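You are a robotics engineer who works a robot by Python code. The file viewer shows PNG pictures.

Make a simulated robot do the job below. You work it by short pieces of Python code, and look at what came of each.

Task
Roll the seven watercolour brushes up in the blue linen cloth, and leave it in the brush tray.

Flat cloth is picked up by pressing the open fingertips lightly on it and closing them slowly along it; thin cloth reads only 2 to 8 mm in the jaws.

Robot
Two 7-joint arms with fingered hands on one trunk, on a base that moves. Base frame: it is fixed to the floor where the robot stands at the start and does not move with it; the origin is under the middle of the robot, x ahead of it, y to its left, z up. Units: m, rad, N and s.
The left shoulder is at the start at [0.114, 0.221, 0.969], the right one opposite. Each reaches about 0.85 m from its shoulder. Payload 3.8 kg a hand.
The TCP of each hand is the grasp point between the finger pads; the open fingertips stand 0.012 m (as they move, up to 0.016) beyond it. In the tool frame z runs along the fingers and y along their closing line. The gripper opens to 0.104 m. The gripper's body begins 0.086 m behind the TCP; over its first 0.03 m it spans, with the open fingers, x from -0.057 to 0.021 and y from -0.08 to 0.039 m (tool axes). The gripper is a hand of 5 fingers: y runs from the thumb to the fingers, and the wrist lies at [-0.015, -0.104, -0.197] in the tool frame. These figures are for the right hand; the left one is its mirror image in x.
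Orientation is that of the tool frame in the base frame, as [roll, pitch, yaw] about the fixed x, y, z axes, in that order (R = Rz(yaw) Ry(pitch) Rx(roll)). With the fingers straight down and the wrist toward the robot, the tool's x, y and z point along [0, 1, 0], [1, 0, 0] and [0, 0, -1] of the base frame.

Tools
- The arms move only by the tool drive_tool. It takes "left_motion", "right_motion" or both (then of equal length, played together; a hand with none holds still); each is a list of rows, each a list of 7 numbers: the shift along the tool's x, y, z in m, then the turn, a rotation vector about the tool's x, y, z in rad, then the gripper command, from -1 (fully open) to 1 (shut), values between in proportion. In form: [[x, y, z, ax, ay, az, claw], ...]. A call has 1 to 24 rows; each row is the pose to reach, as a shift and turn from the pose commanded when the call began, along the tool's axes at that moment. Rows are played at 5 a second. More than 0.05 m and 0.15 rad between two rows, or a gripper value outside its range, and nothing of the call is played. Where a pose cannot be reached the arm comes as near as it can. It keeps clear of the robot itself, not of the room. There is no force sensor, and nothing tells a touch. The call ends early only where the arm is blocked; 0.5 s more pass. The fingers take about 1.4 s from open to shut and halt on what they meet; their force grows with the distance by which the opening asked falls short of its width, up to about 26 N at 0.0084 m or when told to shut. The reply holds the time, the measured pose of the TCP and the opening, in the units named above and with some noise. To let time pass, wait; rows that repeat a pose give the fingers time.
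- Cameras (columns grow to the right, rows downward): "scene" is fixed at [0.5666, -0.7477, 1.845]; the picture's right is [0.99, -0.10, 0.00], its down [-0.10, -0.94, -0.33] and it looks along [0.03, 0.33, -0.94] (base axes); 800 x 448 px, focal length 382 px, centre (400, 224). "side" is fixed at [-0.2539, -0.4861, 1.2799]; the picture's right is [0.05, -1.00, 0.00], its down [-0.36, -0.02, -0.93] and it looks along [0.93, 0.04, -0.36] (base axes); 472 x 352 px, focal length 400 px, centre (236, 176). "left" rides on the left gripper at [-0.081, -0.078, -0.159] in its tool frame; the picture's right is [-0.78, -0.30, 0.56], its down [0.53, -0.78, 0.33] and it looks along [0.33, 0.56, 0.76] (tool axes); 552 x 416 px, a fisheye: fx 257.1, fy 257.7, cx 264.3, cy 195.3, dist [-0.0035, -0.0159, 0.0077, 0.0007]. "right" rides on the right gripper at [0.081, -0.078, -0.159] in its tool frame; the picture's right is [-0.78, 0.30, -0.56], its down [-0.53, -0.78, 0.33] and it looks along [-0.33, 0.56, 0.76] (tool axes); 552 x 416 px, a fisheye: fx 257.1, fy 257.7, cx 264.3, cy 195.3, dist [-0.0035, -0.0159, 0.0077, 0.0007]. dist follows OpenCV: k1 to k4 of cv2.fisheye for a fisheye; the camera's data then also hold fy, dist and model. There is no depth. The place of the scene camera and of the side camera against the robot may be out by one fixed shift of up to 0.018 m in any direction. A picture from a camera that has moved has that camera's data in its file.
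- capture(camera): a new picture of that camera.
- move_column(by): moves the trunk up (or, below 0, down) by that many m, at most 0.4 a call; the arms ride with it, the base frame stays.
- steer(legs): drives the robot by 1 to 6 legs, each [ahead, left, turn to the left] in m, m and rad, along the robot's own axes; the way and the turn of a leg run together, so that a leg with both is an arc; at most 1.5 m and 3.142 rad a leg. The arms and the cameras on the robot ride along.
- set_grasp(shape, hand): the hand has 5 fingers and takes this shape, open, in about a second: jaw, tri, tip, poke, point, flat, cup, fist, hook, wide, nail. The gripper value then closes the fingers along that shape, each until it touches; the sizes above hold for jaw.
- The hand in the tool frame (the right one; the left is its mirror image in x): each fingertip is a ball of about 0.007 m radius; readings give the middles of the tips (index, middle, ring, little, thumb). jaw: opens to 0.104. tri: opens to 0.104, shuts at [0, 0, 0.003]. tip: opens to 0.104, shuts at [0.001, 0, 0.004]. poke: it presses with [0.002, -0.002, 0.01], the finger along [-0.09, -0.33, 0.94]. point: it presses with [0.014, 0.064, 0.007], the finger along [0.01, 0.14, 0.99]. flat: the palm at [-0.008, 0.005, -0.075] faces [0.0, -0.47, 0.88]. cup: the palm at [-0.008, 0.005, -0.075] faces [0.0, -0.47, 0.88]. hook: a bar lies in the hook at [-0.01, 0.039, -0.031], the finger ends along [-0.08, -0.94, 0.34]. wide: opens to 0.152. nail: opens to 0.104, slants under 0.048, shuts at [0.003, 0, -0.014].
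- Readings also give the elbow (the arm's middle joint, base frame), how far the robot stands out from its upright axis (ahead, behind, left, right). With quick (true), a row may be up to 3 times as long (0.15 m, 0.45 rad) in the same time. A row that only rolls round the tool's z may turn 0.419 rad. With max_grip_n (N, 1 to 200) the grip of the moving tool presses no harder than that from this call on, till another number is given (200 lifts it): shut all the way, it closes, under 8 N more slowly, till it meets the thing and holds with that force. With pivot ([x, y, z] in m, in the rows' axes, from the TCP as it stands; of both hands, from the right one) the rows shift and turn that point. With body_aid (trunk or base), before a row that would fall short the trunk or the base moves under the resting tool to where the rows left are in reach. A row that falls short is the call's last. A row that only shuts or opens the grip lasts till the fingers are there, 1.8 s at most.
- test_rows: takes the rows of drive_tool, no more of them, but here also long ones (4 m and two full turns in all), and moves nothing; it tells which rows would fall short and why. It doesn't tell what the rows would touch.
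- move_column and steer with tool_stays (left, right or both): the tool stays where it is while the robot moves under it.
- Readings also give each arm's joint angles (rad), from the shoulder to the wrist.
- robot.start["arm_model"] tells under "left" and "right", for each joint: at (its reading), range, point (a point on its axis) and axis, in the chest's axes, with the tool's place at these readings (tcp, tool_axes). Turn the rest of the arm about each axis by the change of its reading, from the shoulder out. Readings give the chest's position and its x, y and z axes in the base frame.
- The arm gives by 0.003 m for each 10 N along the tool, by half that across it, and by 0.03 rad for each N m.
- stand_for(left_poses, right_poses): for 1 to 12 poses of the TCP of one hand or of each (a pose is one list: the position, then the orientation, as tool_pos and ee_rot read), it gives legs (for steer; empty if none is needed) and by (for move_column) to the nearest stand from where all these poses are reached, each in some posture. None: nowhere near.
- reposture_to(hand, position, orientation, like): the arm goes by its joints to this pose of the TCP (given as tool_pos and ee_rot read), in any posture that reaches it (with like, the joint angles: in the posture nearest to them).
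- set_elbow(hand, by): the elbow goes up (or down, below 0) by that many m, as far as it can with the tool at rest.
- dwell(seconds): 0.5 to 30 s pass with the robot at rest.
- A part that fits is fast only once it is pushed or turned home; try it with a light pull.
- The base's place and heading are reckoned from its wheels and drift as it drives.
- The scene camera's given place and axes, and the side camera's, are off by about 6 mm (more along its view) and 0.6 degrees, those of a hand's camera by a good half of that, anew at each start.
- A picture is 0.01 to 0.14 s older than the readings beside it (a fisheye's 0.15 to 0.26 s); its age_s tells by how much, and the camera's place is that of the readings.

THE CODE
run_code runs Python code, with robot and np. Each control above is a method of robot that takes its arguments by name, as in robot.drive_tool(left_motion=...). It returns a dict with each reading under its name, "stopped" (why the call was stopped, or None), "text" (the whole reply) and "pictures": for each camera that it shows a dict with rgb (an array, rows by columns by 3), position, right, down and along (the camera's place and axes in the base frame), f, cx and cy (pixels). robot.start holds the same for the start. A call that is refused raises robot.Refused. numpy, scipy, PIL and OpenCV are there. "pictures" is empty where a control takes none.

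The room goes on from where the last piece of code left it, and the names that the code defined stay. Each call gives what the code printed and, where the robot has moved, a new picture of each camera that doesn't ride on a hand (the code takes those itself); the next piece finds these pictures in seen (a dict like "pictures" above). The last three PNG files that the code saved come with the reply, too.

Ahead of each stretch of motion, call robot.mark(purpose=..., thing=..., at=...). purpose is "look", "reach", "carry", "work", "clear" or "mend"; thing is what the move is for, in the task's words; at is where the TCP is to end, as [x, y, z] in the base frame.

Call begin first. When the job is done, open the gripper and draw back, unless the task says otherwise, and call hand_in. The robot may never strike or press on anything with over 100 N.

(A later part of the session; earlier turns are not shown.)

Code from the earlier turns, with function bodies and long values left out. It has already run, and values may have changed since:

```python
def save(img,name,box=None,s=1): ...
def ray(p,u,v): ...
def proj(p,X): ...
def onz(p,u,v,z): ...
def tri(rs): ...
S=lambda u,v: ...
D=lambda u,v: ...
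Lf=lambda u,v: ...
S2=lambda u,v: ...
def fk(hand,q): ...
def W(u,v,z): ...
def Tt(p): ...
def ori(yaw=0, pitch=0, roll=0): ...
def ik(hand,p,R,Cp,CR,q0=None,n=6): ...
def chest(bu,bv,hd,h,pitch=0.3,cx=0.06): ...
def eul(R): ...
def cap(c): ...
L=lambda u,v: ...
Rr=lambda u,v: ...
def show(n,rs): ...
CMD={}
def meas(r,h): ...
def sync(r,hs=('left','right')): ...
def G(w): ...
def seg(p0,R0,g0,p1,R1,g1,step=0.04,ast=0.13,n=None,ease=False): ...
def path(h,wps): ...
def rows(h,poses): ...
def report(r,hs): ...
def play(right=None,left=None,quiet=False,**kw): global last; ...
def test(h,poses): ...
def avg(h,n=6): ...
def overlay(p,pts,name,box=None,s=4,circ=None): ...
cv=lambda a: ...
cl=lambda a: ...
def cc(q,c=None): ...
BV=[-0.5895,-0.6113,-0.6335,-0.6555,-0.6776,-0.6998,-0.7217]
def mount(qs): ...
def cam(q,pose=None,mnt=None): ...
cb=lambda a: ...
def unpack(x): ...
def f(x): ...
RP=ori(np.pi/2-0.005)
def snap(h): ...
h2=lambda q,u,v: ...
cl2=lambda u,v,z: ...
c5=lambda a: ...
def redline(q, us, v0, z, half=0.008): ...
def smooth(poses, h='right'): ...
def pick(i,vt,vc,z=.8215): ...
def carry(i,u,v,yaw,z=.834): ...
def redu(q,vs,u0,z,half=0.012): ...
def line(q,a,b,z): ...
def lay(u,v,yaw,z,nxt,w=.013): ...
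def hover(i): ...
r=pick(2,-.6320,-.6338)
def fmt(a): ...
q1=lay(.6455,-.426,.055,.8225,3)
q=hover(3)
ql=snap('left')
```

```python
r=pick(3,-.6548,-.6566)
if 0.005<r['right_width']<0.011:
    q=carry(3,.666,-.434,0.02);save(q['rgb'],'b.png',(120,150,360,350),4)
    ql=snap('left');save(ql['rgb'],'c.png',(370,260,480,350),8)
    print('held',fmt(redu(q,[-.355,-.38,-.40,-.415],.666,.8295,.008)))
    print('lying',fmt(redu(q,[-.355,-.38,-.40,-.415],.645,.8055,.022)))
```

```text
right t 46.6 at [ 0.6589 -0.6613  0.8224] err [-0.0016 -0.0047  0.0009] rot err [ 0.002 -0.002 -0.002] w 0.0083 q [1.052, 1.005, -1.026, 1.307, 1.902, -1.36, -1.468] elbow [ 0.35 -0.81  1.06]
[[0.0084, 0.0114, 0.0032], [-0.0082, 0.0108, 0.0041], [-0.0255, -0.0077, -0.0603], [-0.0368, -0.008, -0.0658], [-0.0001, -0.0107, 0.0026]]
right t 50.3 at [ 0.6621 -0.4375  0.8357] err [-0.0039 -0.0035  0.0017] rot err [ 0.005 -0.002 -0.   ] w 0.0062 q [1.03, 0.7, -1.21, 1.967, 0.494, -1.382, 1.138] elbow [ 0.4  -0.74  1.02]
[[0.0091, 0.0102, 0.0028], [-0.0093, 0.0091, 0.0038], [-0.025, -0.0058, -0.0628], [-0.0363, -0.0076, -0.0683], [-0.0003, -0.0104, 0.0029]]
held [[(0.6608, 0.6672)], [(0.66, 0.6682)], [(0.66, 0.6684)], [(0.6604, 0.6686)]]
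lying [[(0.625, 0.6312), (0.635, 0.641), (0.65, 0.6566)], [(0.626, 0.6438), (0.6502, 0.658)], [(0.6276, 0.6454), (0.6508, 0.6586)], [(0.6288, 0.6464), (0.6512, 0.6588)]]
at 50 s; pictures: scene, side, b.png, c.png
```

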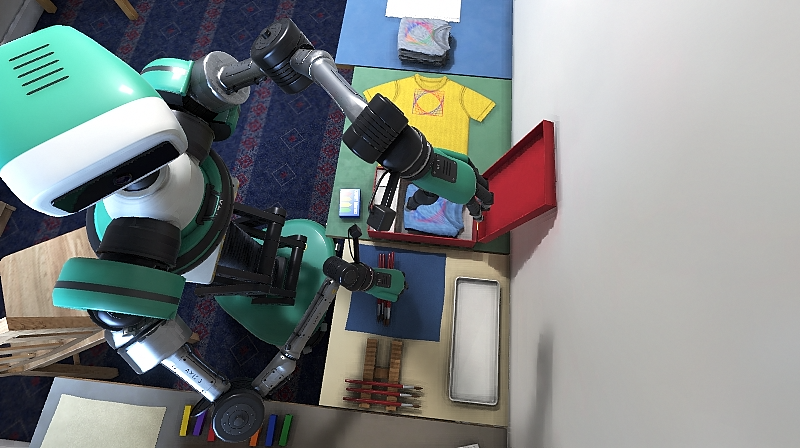

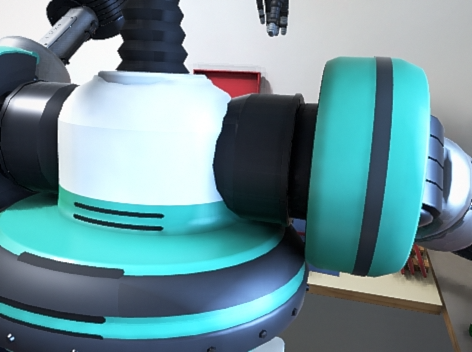

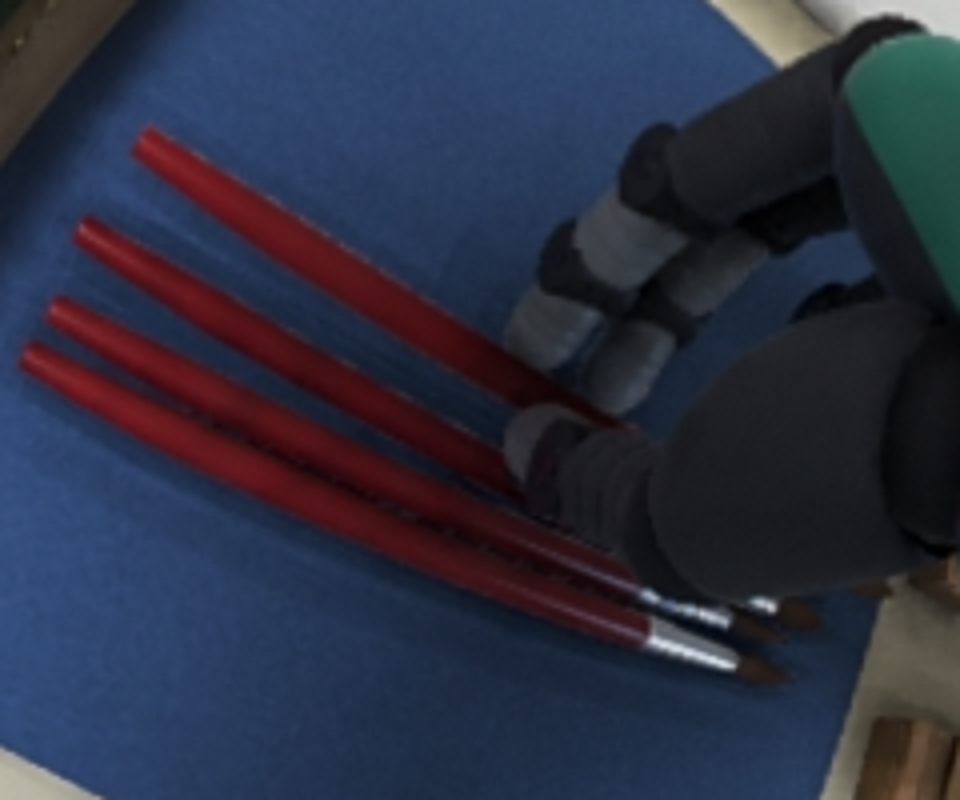

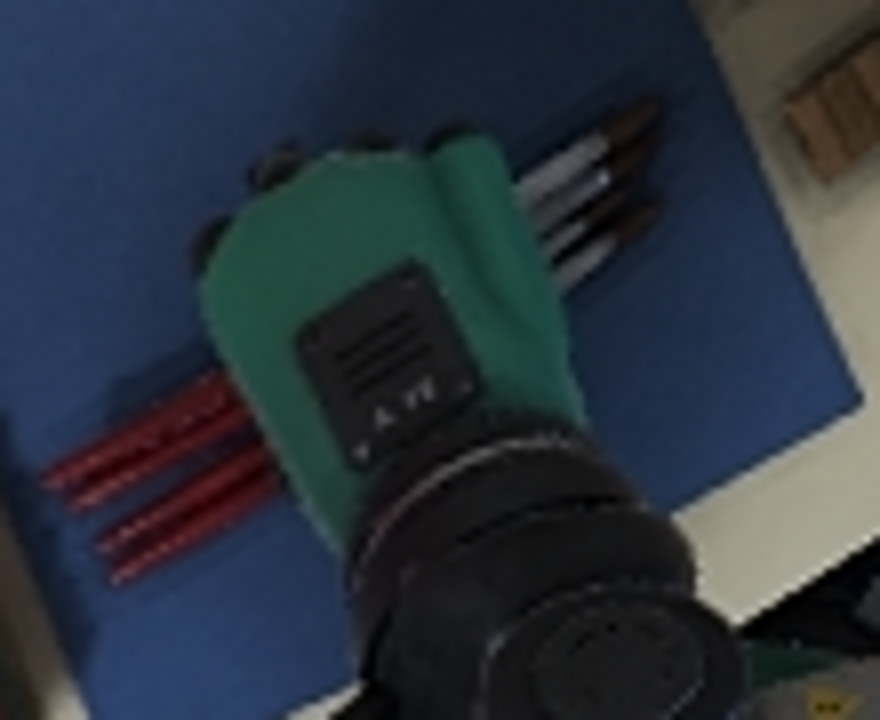

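```python
q1=lay(.666,-.434,.02,.822,4);save(q1['rgb'],'a.png',(100,150,360,350),4)
print(fmt(redu(q1,[-.355,-.38,-.40,-.415],.65,.8055,.03)))
q=hover(4)
ql=snap('left');save(ql['rgb'],'b.png',(370,260,480,350),8)
save(q['rgb'],'c.png',(180,10,360,170),5)
```

```text
right t 51.9 at [ 0.6616 -0.4369  0.8235] err [-0.0044 -0.0029  0.0015] rot err [ 0.005 -0.002 -0.   ] w 0.0119 q [1.012, 0.696, -1.218, 1.948, 0.471, -1.358, 1.141] elbow [ 0.39 -0.74  1.02]
[[(0.6244, 0.6306), (0.6344, 0.6406), (0.6484, 0.6548), (0.6584, 0.665)], [(0.6254, 0.6434), (0.6484, 0.6666)], [(0.627, 0.6448), (0.6492, 0.6582), (0.6588, 0.6672)], [(0.6282, 0.646), (0.6498, 0.6678)]]
right t 55.5 at [ 0.6573 -0.6788  0.8362] err [-0.0032 -0.0042  0.0002] rot err [ 0.004 -0.003 -0.   ] w 0.0134 q [1.11, 1.051, -1.08, 1.304, 1.953, -1.374, -1.491] elbow [ 0.35 -0.81  1.08]
5 [-0.6822 -0.6821 -0.682  -0.6817 -0.6813]
6 [-0.7009 -0.701  -0.701  -0.7017 -0.7009]
at 56 s; pictures: scene, side, a.png, b.png, c.png
```

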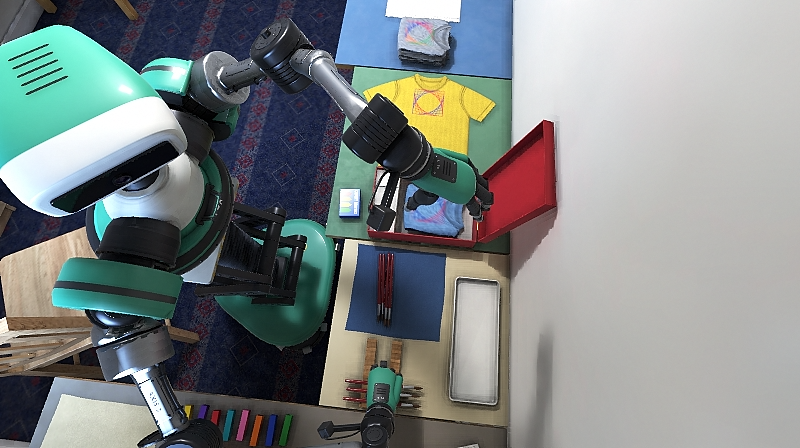

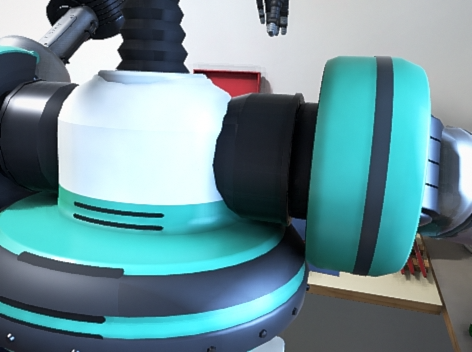

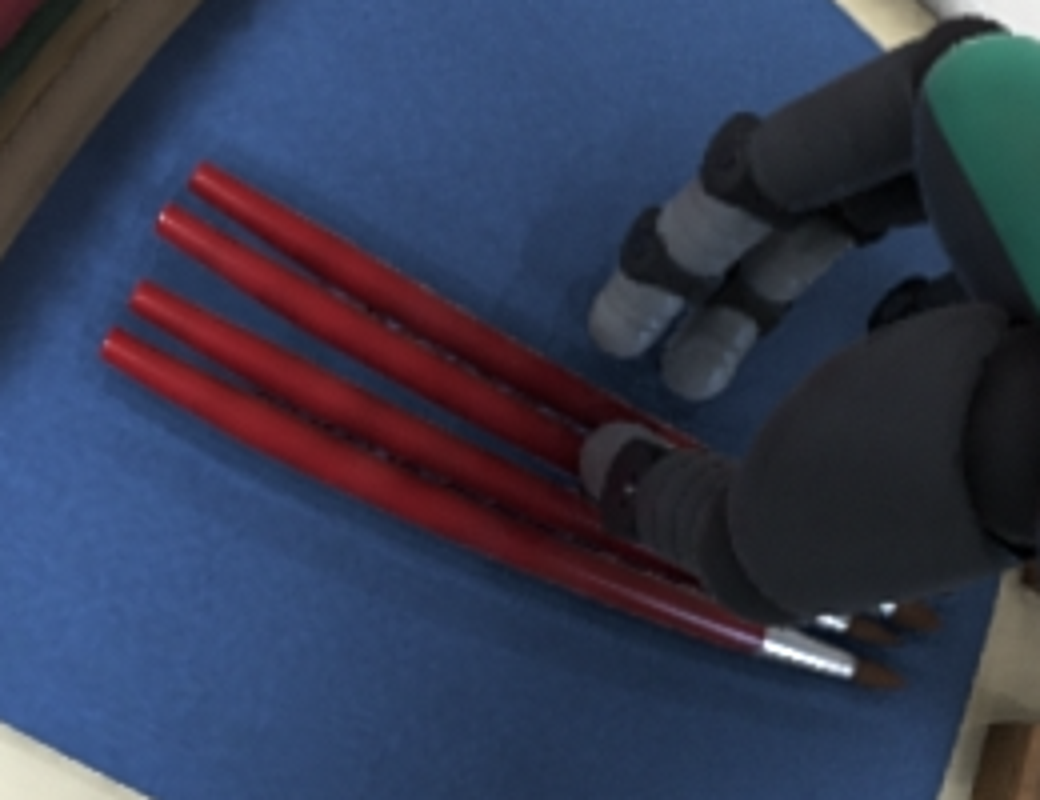

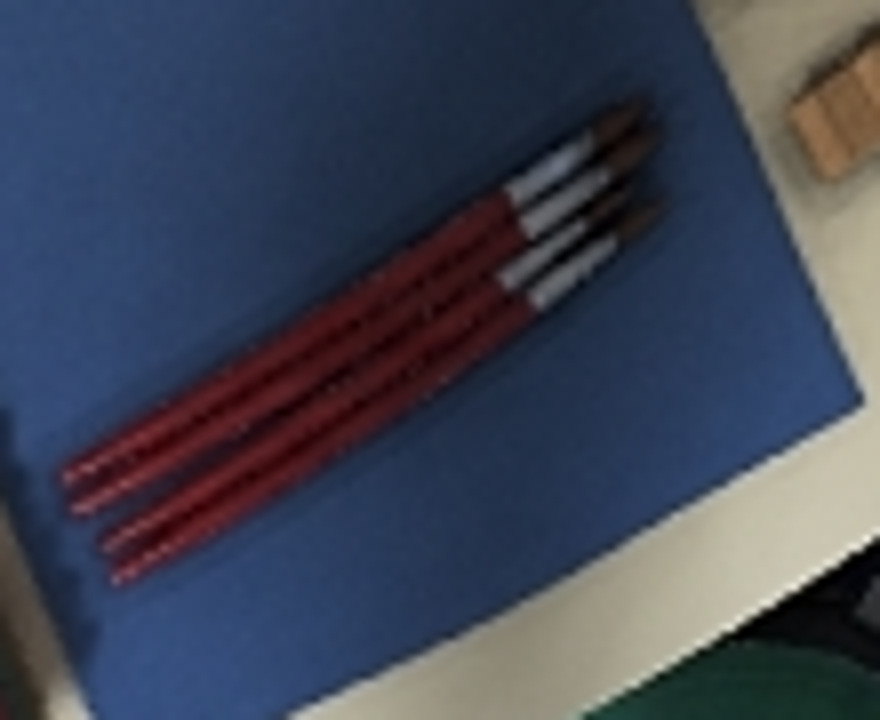

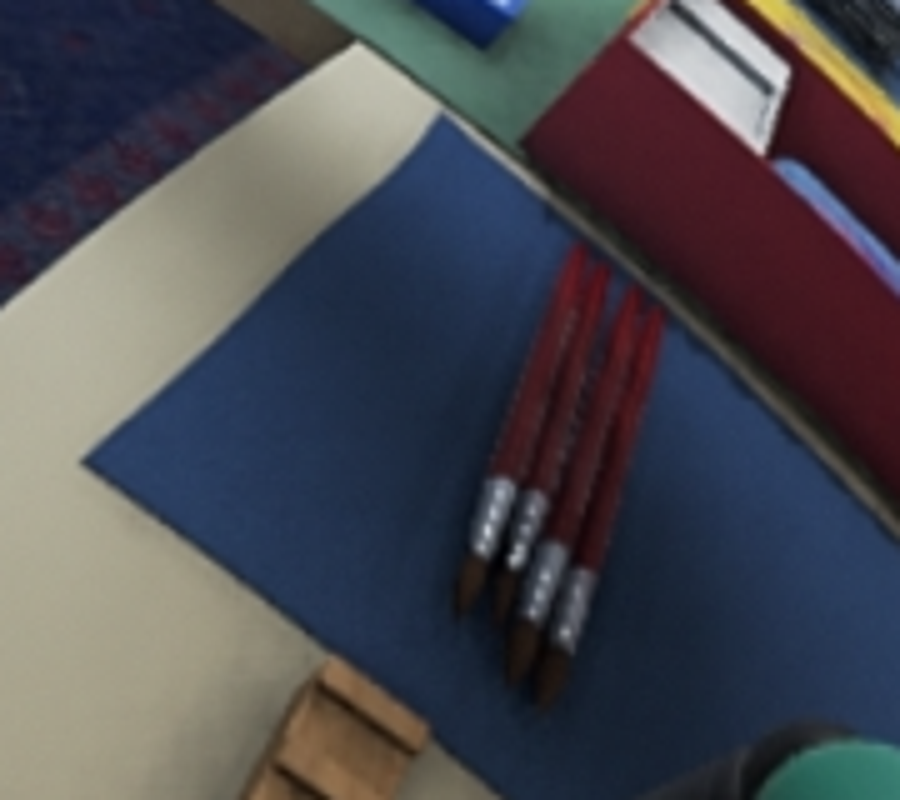

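```python
r=pick(4,-.6772,-.6790)
if 0.005<r['right_width']<0.011:
    q=carry(4,.661,-.431,0.035);save(q['rgb'],'b.png',(100,150,360,350),4)
    ql=snap('left');save(ql['rgb'],'c.png',(370,260,480,350),8)
    print('held',fmt(redu(q,[-.355,-.38,-.40,-.415],.662,.8295,.008)))
    print('lying',fmt(redu(q,[-.355,-.38,-.40,-.415],.645,.8055,.025)))
```

```text
right t 57.4 at [ 0.6571 -0.682   0.8212] err [-0.0034 -0.003  -0.0003] rot err [ 0.004 -0.005  0.003] w 0.0098 q [1.089, 1.038, -1.082, 1.272, 1.95, -1.363, -1.522] elbow [ 0.35 -0.81  1.07]
[[0.008, 0.0117, 0.003], [-0.0092, 0.0098, 0.0039], [-0.025, -0.0074, -0.06], [-0.0362, -0.0076, -0.0664], [-0.0001, -0.0111, 0.0019]]
right t 61.1 at [ 0.6577 -0.4334  0.8337] err [-0.0033 -0.0024 -0.0003] rot err [-0.004  0.    -0.002] w 0.0086 q [1.066, 0.712, -1.264, 1.977, 0.499, -1.356, 1.166] elbow [ 0.4  -0.74  1.02]
[[0.0085, 0.0112, 0.0041], [-0.0092, 0.0098, 0.0039], [-0.0248, -0.006, -0.0622], [-0.0362, -0.0068, -0.0677], [0.0007, -0.0111, 0.0022]]
held [[(0.6578, 0.6642)], [(0.654, 0.6552), (0.6564, 0.665)], [(0.654, 0.6648)], [(0.654, 0.665)]]
lying [[(0.6238, 0.6296), (0.6334, 0.6396), (0.6472, 0.6536), (0.6574, 0.6638), (0.6686, 0.67)], [(0.6246, 0.6422), (0.6474, 0.67)], [(0.626, 0.6344), (0.6348, 0.6436), (0.6482, 0.67)], [(0.627, 0.6446), (0.6488, 0.67)]]
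at 61 s; pictures: scene, side, b.png, c.png
```

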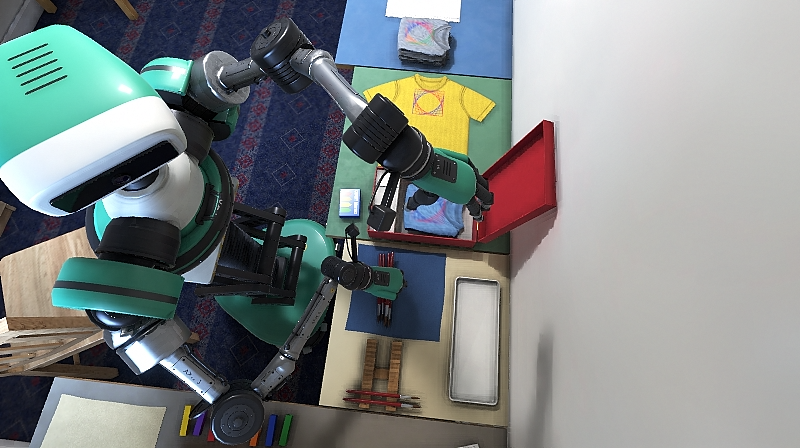

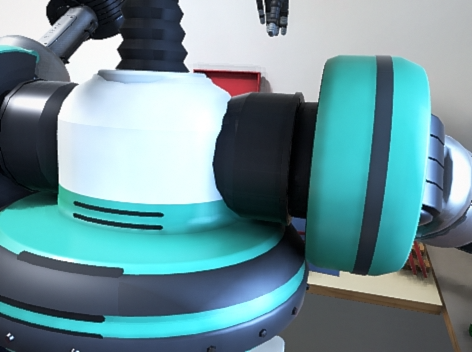

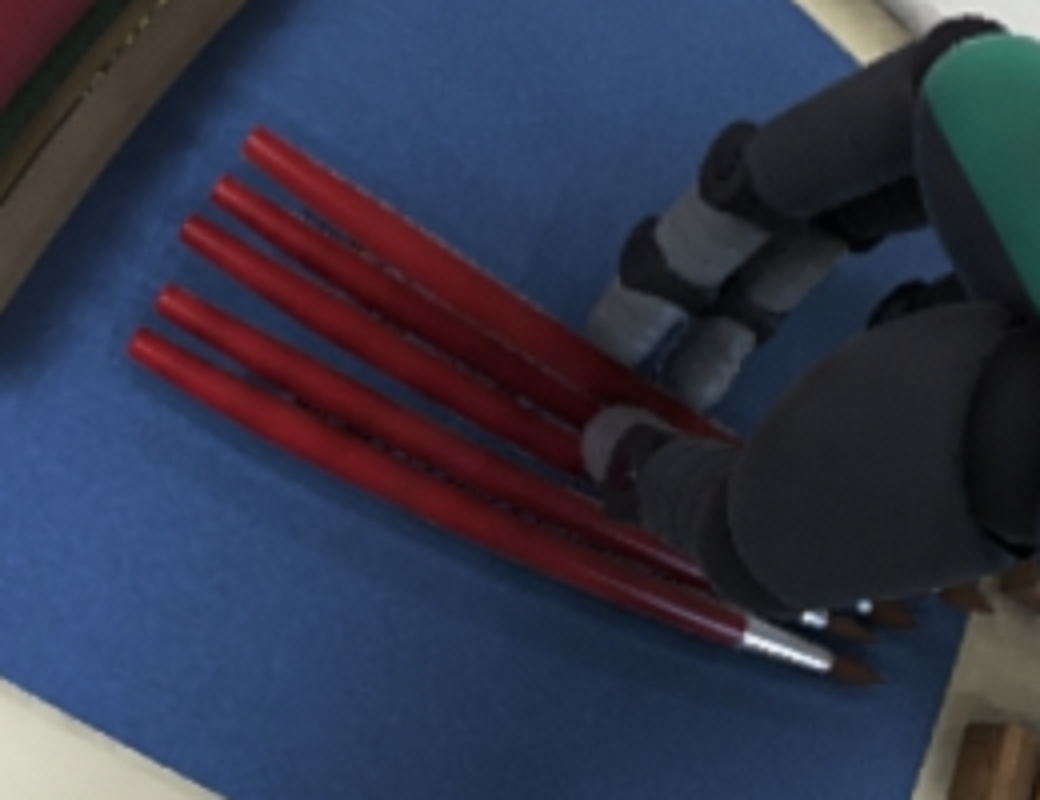

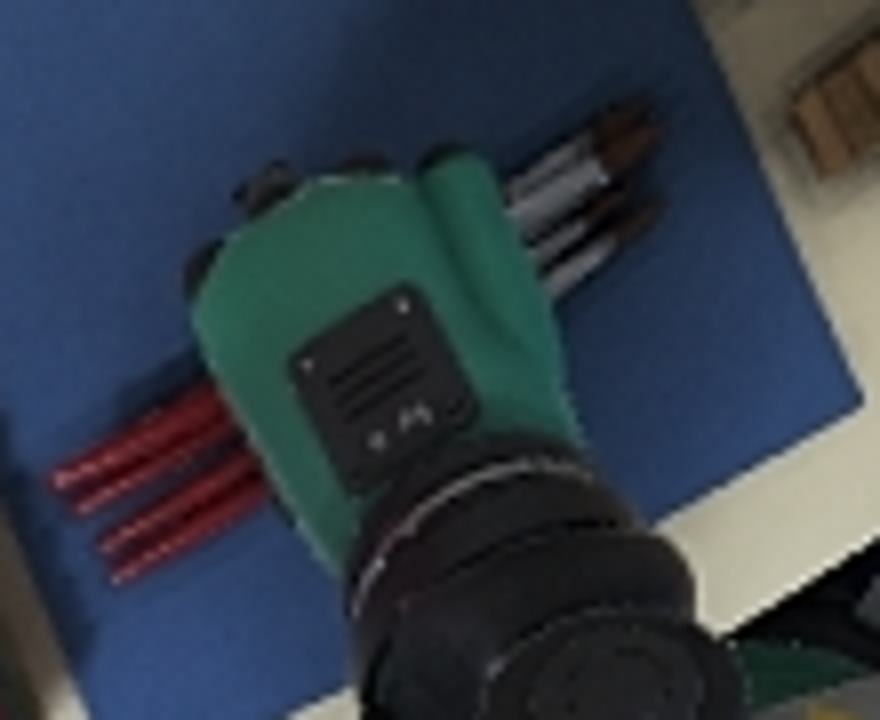

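```python
q1=lay(.6597,-.431,.065,.8215,5);save(q1['rgb'],'a.png',(100,150,360,350),4)
print(fmt(redu(q1,[-.355,-.38,-.40,-.415],.65,.8055,.03)))
q=hover(5)
ql=snap('left');save(ql['rgb'],'b.png',(370,260,480,350),8)
save(q['rgb'],'c.png',(190,0,360,150),6)
```

```text
right t 62.4 at [ 0.6555 -0.4332  0.8223] err [-0.0042 -0.0022  0.0008] rot err [-0.003 -0.002 -0.002] w 0.0111 q [1.047, 0.721, -1.274, 1.969, 0.487, -1.314, 1.145] elbow [ 0.4  -0.75  1.02]
[[(0.6238, 0.6298), (0.6334, 0.6396), (0.6486, 0.6552), (0.659, 0.6662)], [(0.6248, 0.6426), (0.6488, 0.668)], [(0.6264, 0.644), (0.6498, 0.6684)], [(0.6278, 0.6452), (0.6506, 0.6692)]]
right t 66.1 at [ 0.6564 -0.6988  0.8365] err [-0.0041 -0.002   0.0005] rot err [ 0.    -0.006 -0.005] w 0.0112 q [1.133, 1.061, -1.101, 1.246, 1.981, -1.401, -1.552] elbow [ 0.34 -0.81  1.08]
6 [-0.7057 -0.7054 -0.7052 -0.7051 -0.7053]
7 [-0.7249 -0.725  -0.725  -0.7247 -0.7254]
at 66 s; pictures: scene, side, a.png, b.png, c.png
```

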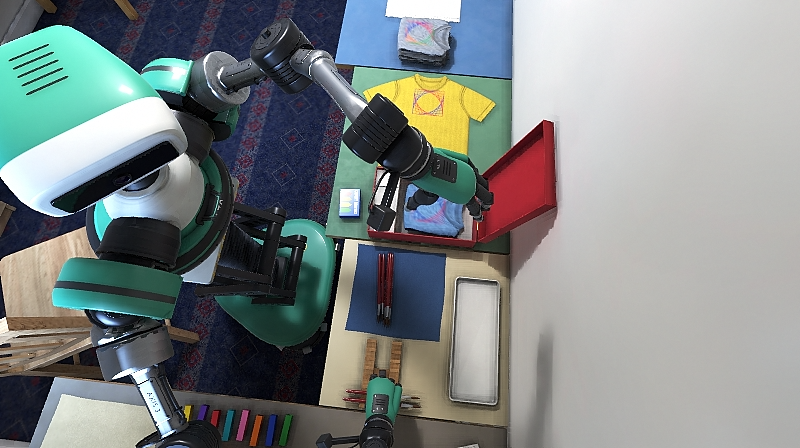

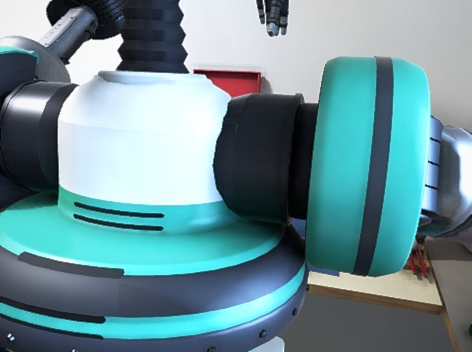

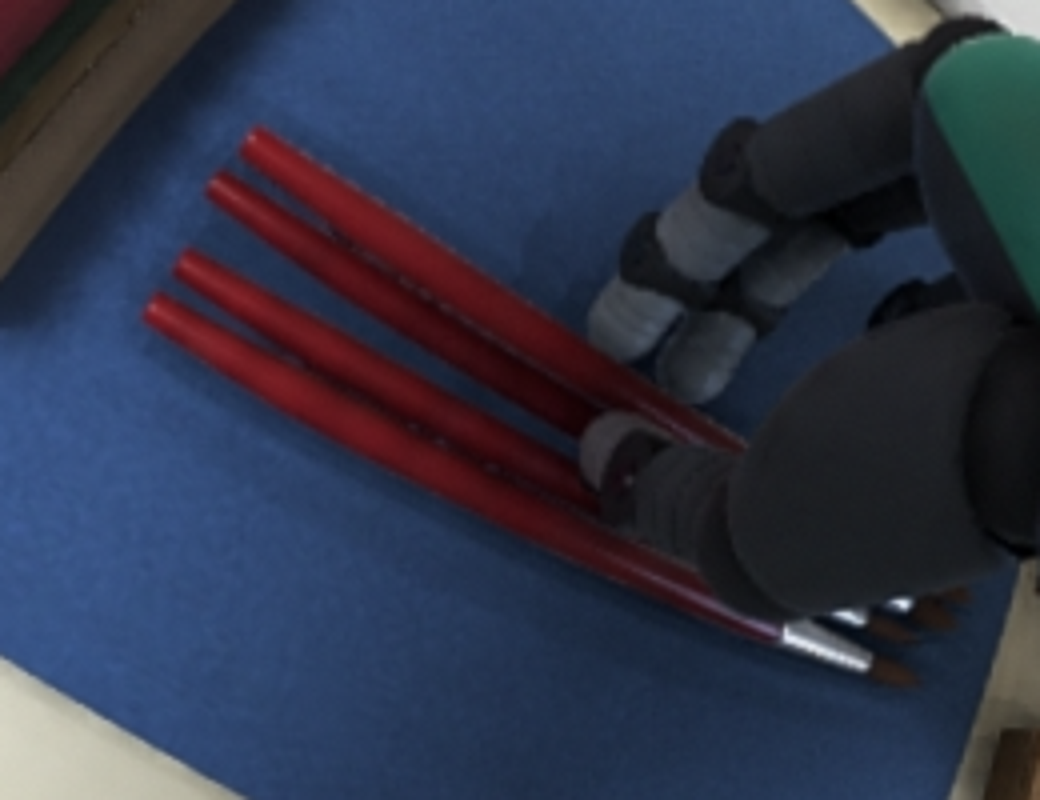

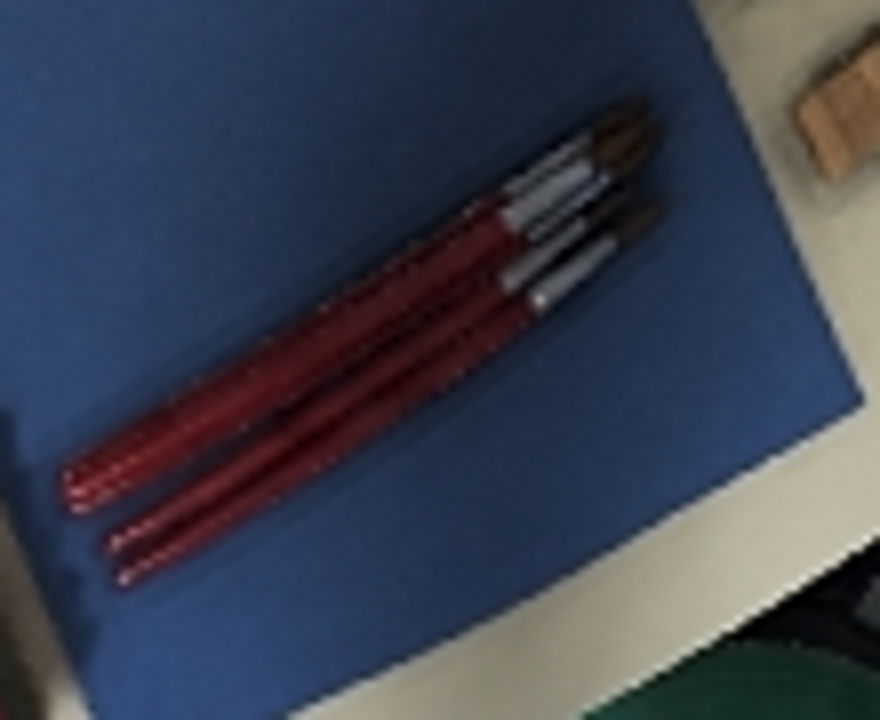

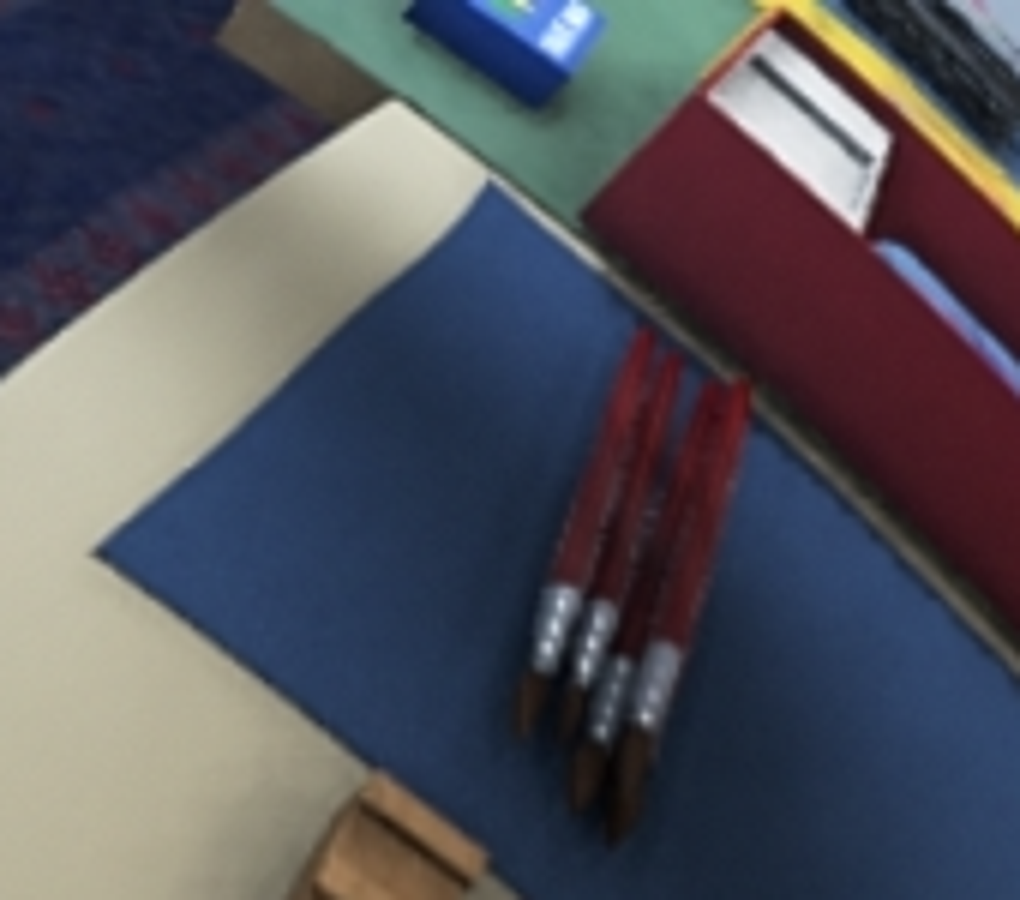

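```python
r=pick(5,-.7006,-.7022)
if 0.005<r['right_width']<0.012:
    q=carry(5,.639,-.427,0.08,z=.836);save(q['rgb'],'b.png',(100,130,360,330),4)
    ql=snap('left');save(ql['rgb'],'c.png',(370,260,480,350),8)
    print('held',fmt(redu(q,[-.352,-.36,-.38,-.40,-.415],.638,.8315,.012)))
```

```text
right t 67.6 at [ 0.6585 -0.7057  0.8211] err [-0.002  -0.0035 -0.0004] rot err [ 0.    -0.006 -0.003] w 0.0078 q [1.115, 1.042, -1.101, 1.199, 1.976, -1.396, -1.59] elbow [ 0.35 -0.81  1.08]
[[0.0078, 0.0106, 0.0044], [-0.0092, 0.011, 0.0036], [-0.0254, -0.007, -0.06], [-0.0364, -0.0087, -0.066], [-0.0002, -0.0095, 0.0024]]
right t 71.3 at [ 0.6355 -0.4306  0.835 ] err [-0.0035 -0.0036 -0.001 ] rot err [-0.006 -0.     0.001] w 0.0073 q [1.08, 0.757, -1.304, 2.065, 0.504, -1.354, 1.187] elbow [ 0.39 -0.75  1.03]
[[0.0078, 0.0106, 0.0044], [-0.0091, 0.0113, 0.0033], [-0.0249, -0.006, -0.063], [-0.0372, -0.0062, -0.0686], [-0.0003, -0.0098, 0.0031]]
held [[(0.626, 0.65)], [(0.626, 0.65)], [(0.626, 0.65)], [(0.6268, 0.65)], [(0.6278, 0.6422)]]
at 71 s; pictures: scene, side, b.png, c.png
```

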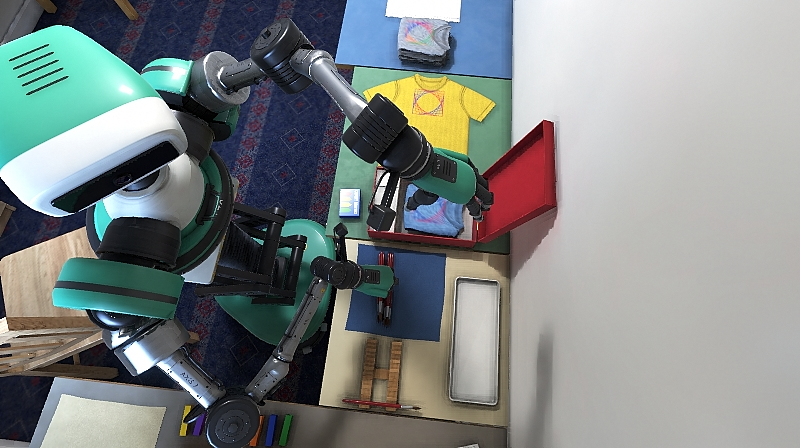

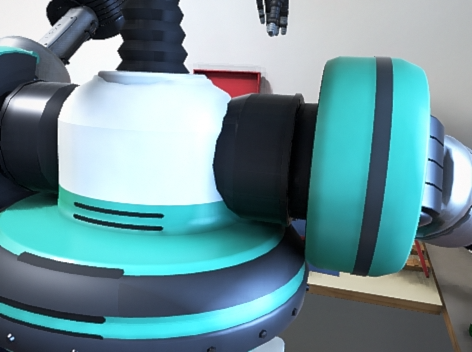

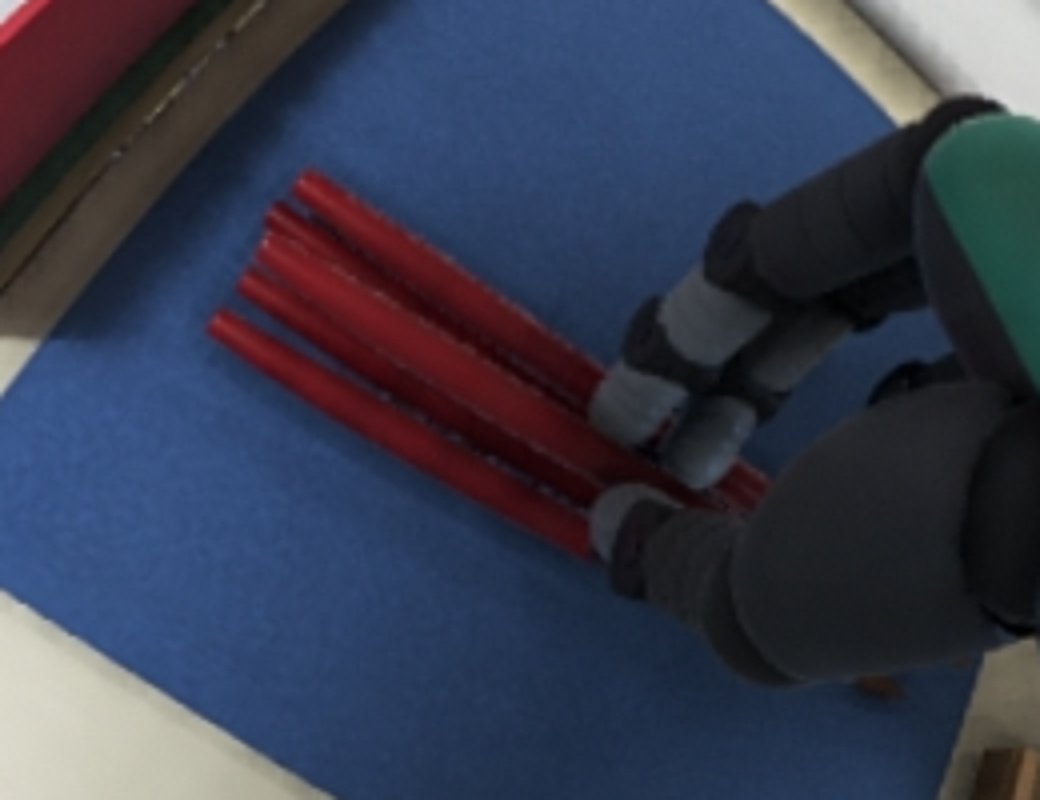

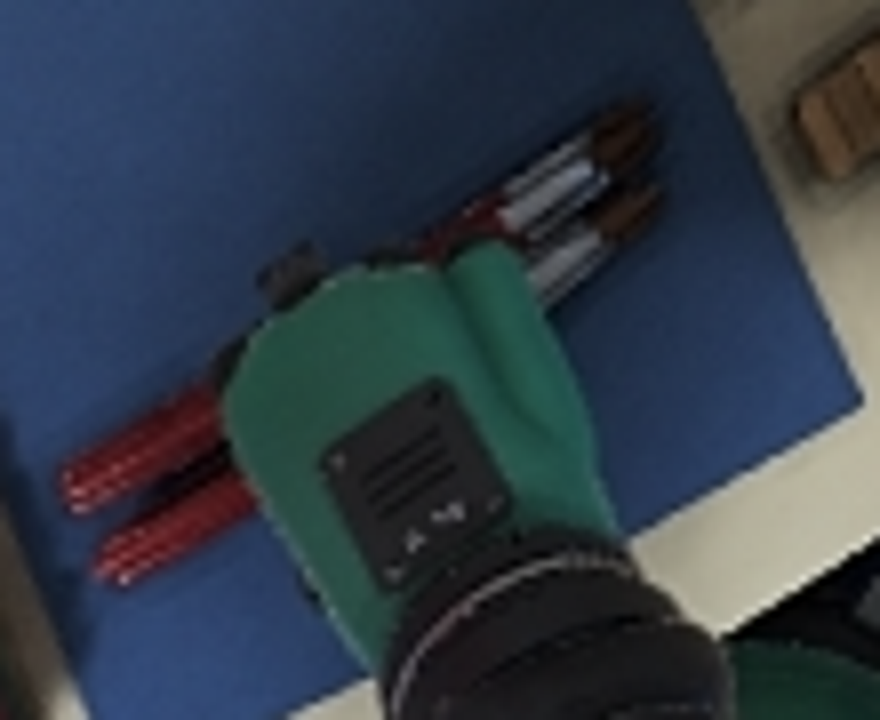

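```python
def line2(q,a,b,z,o=(100,130),s=4):
    a,b=[Tt(onz(cam(q),o[0]+t[0]/s-.5,o[1]+t[1]/s-.5,z)) for t in (a,b)];y=np.arctan2(-(a-b)[0],(a-b)[1]);u=a[0]+(b[0]-a[0])*(-.43-a[1])/(b[1]-a[1])
    print('ends',a,b,'yaw',round(y,3),'u at -.43',round(u,4));return y,u
yh,uh=line2(q,(268,250),(600,455),.8315)
y1,u1=line2(q,(218,323),(590,543),.8055)
yaw=0.08+np.clip(y1-yh,-.04,.04);u=.639+np.clip(u1+.0047+.0005-uh,-.003,.003);print(yaw,u)
q1=lay(u,-.427,yaw,.8265,6,w=.012);save(q1['rgb'],'a.png',(100,130,360,330),4)
q=hover(6)
ql=snap('left');save(ql['rgb'],'b.png',(370,260,480,350),8)
save(q['rgb'],'c.png',(190,0,360,150),6)
```

```text
ends [ 0.6327 -0.3474  0.8315] [ 0.6386 -0.4182  0.8315] yaw 0.084 u at -.43 0.6396
ends [ 0.626  -0.3473  0.8055] [ 0.633  -0.4354  0.8055] yaw 0.079 u at -.43 0.6325
0.07554261464636583 0.6371228305068833
right t 72.9 at [ 0.6346 -0.4309  0.826 ] err [-0.0025 -0.0039 -0.0005] rot err [-0.006  0.002 -0.005] w 0.0115 q [1.065, 0.759, -1.311, 2.056, 0.485, -1.337, 1.19] elbow [ 0.39 -0.75  1.03]
right t 76.6 at [ 0.6585 -0.7217  0.8366] err [-0.002  -0.003   0.0006] rot err [-0.002 -0.003 -0.004] w 0.0144 q [1.164, 1.063, -1.133, 1.173, 2.009, -1.431, -1.614] elbow [ 0.35 -0.81  1.09]
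7 [-0.7272 -0.727  -0.7269 -0.7266 -0.7271]
at 77 s; pictures: scene, side, a.png, b.png, c.png
```

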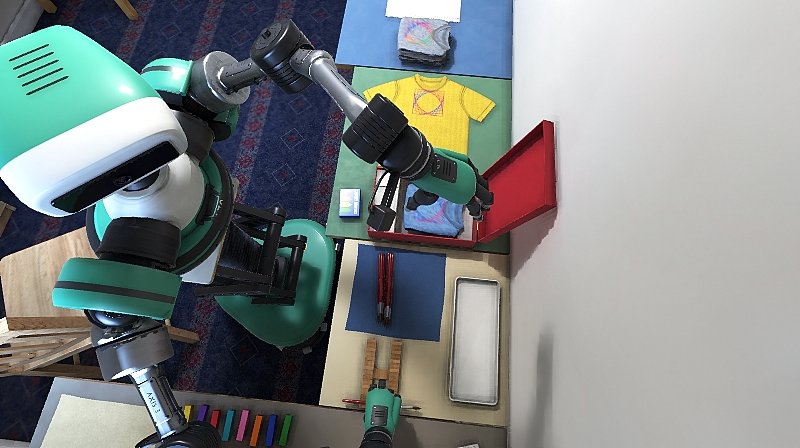

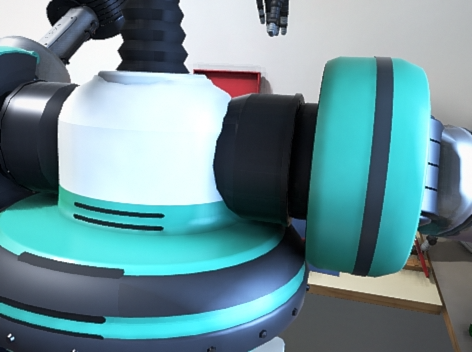

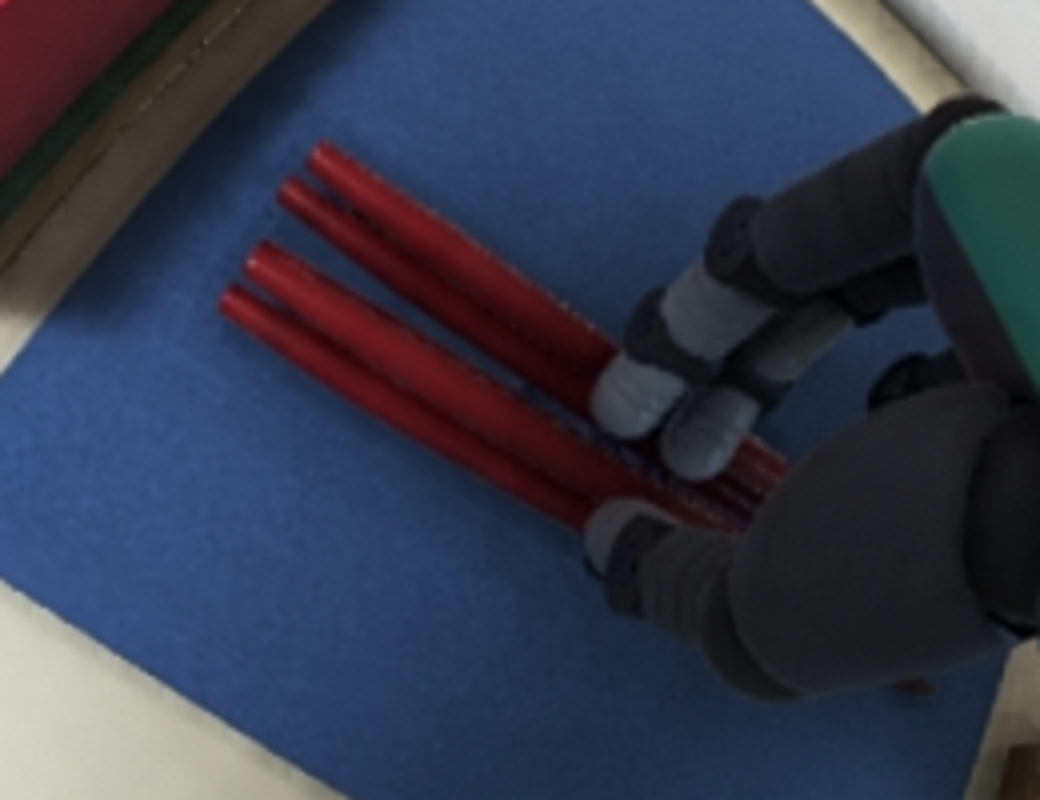

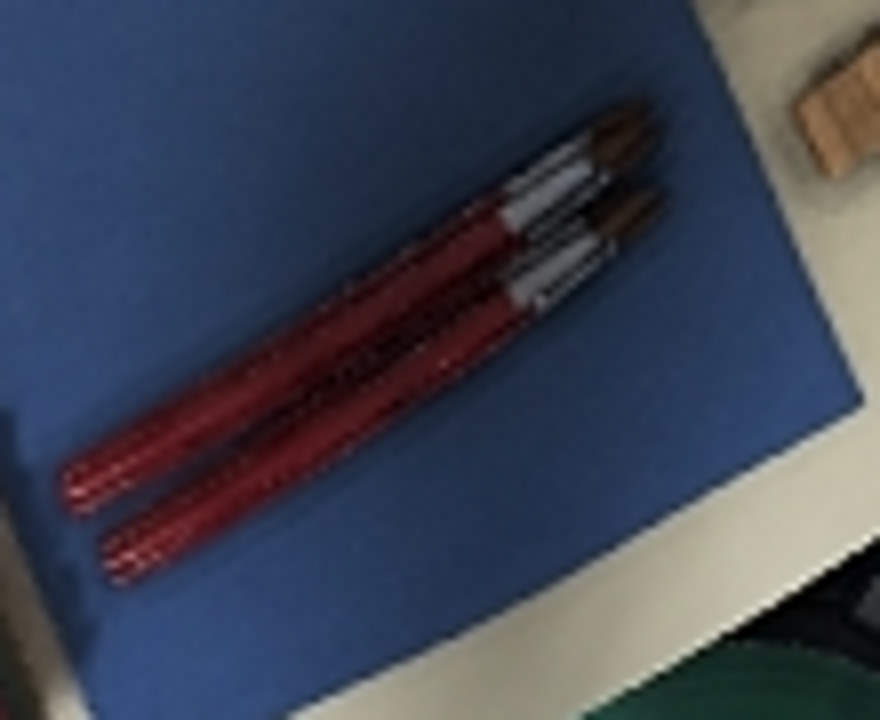

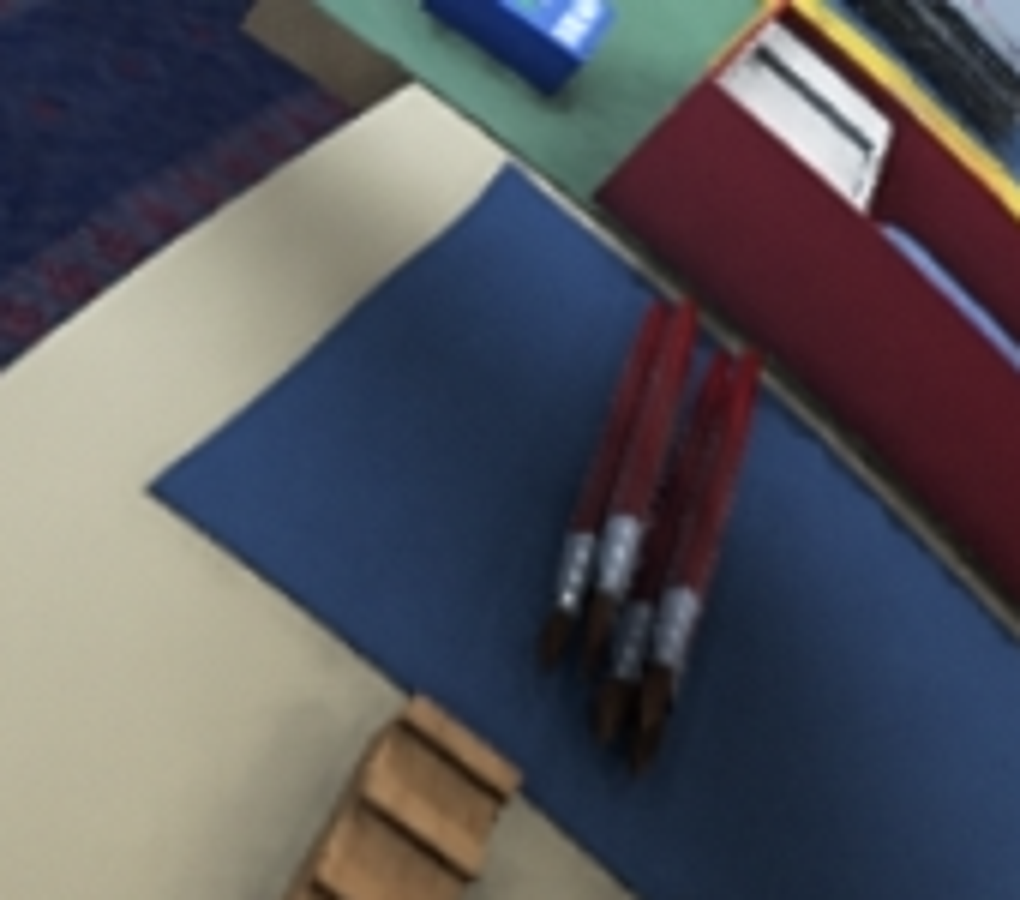

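```python
r=pick(6,-.7255,-.7262)
if 0.005<r['right_width']<0.012:
    q=carry(6,.649,-.431,0.06,z=.838);save(q['rgb'],'b.png',(100,130,360,330),4)
    ql=snap('left');save(ql['rgb'],'c.png',(370,260,480,350),8)
```

```text
right t 78.8 at [ 0.6574 -0.7287  0.8217] err [-0.0031 -0.0025  0.0002] rot err [-0.002 -0.003 -0.004] w 0.0091 q [1.145, 1.047, -1.131, 1.127, 2.007, -1.428, -1.656] elbow [ 0.35 -0.81  1.08]
[[0.0087, 0.0101, 0.0032], [-0.0091, 0.0108, 0.0025], [-0.0242, -0.0066, -0.0608], [-0.0359, -0.0072, -0.067], [-0.0003, -0.0113, 0.0022]]
right t 82.3 at [ 0.645  -0.4354  0.8396] err [-0.004  -0.0044  0.0016] rot err [ 0.002 -0.005 -0.   ] w 0.0081 q [1.134, 0.756, -1.335, 2.032, 0.539, -1.347, 1.201] elbow [ 0.4  -0.75  1.04]
[[0.0087, 0.0101, 0.0032], [-0.0071, 0.0088, 0.0039], [-0.0251, -0.006, -0.0615], [-0.0375, -0.007, -0.0682], [0.0004, -0.0103, 0.0018]]
at 82 s; pictures: scene, side, b.png, c.png
```

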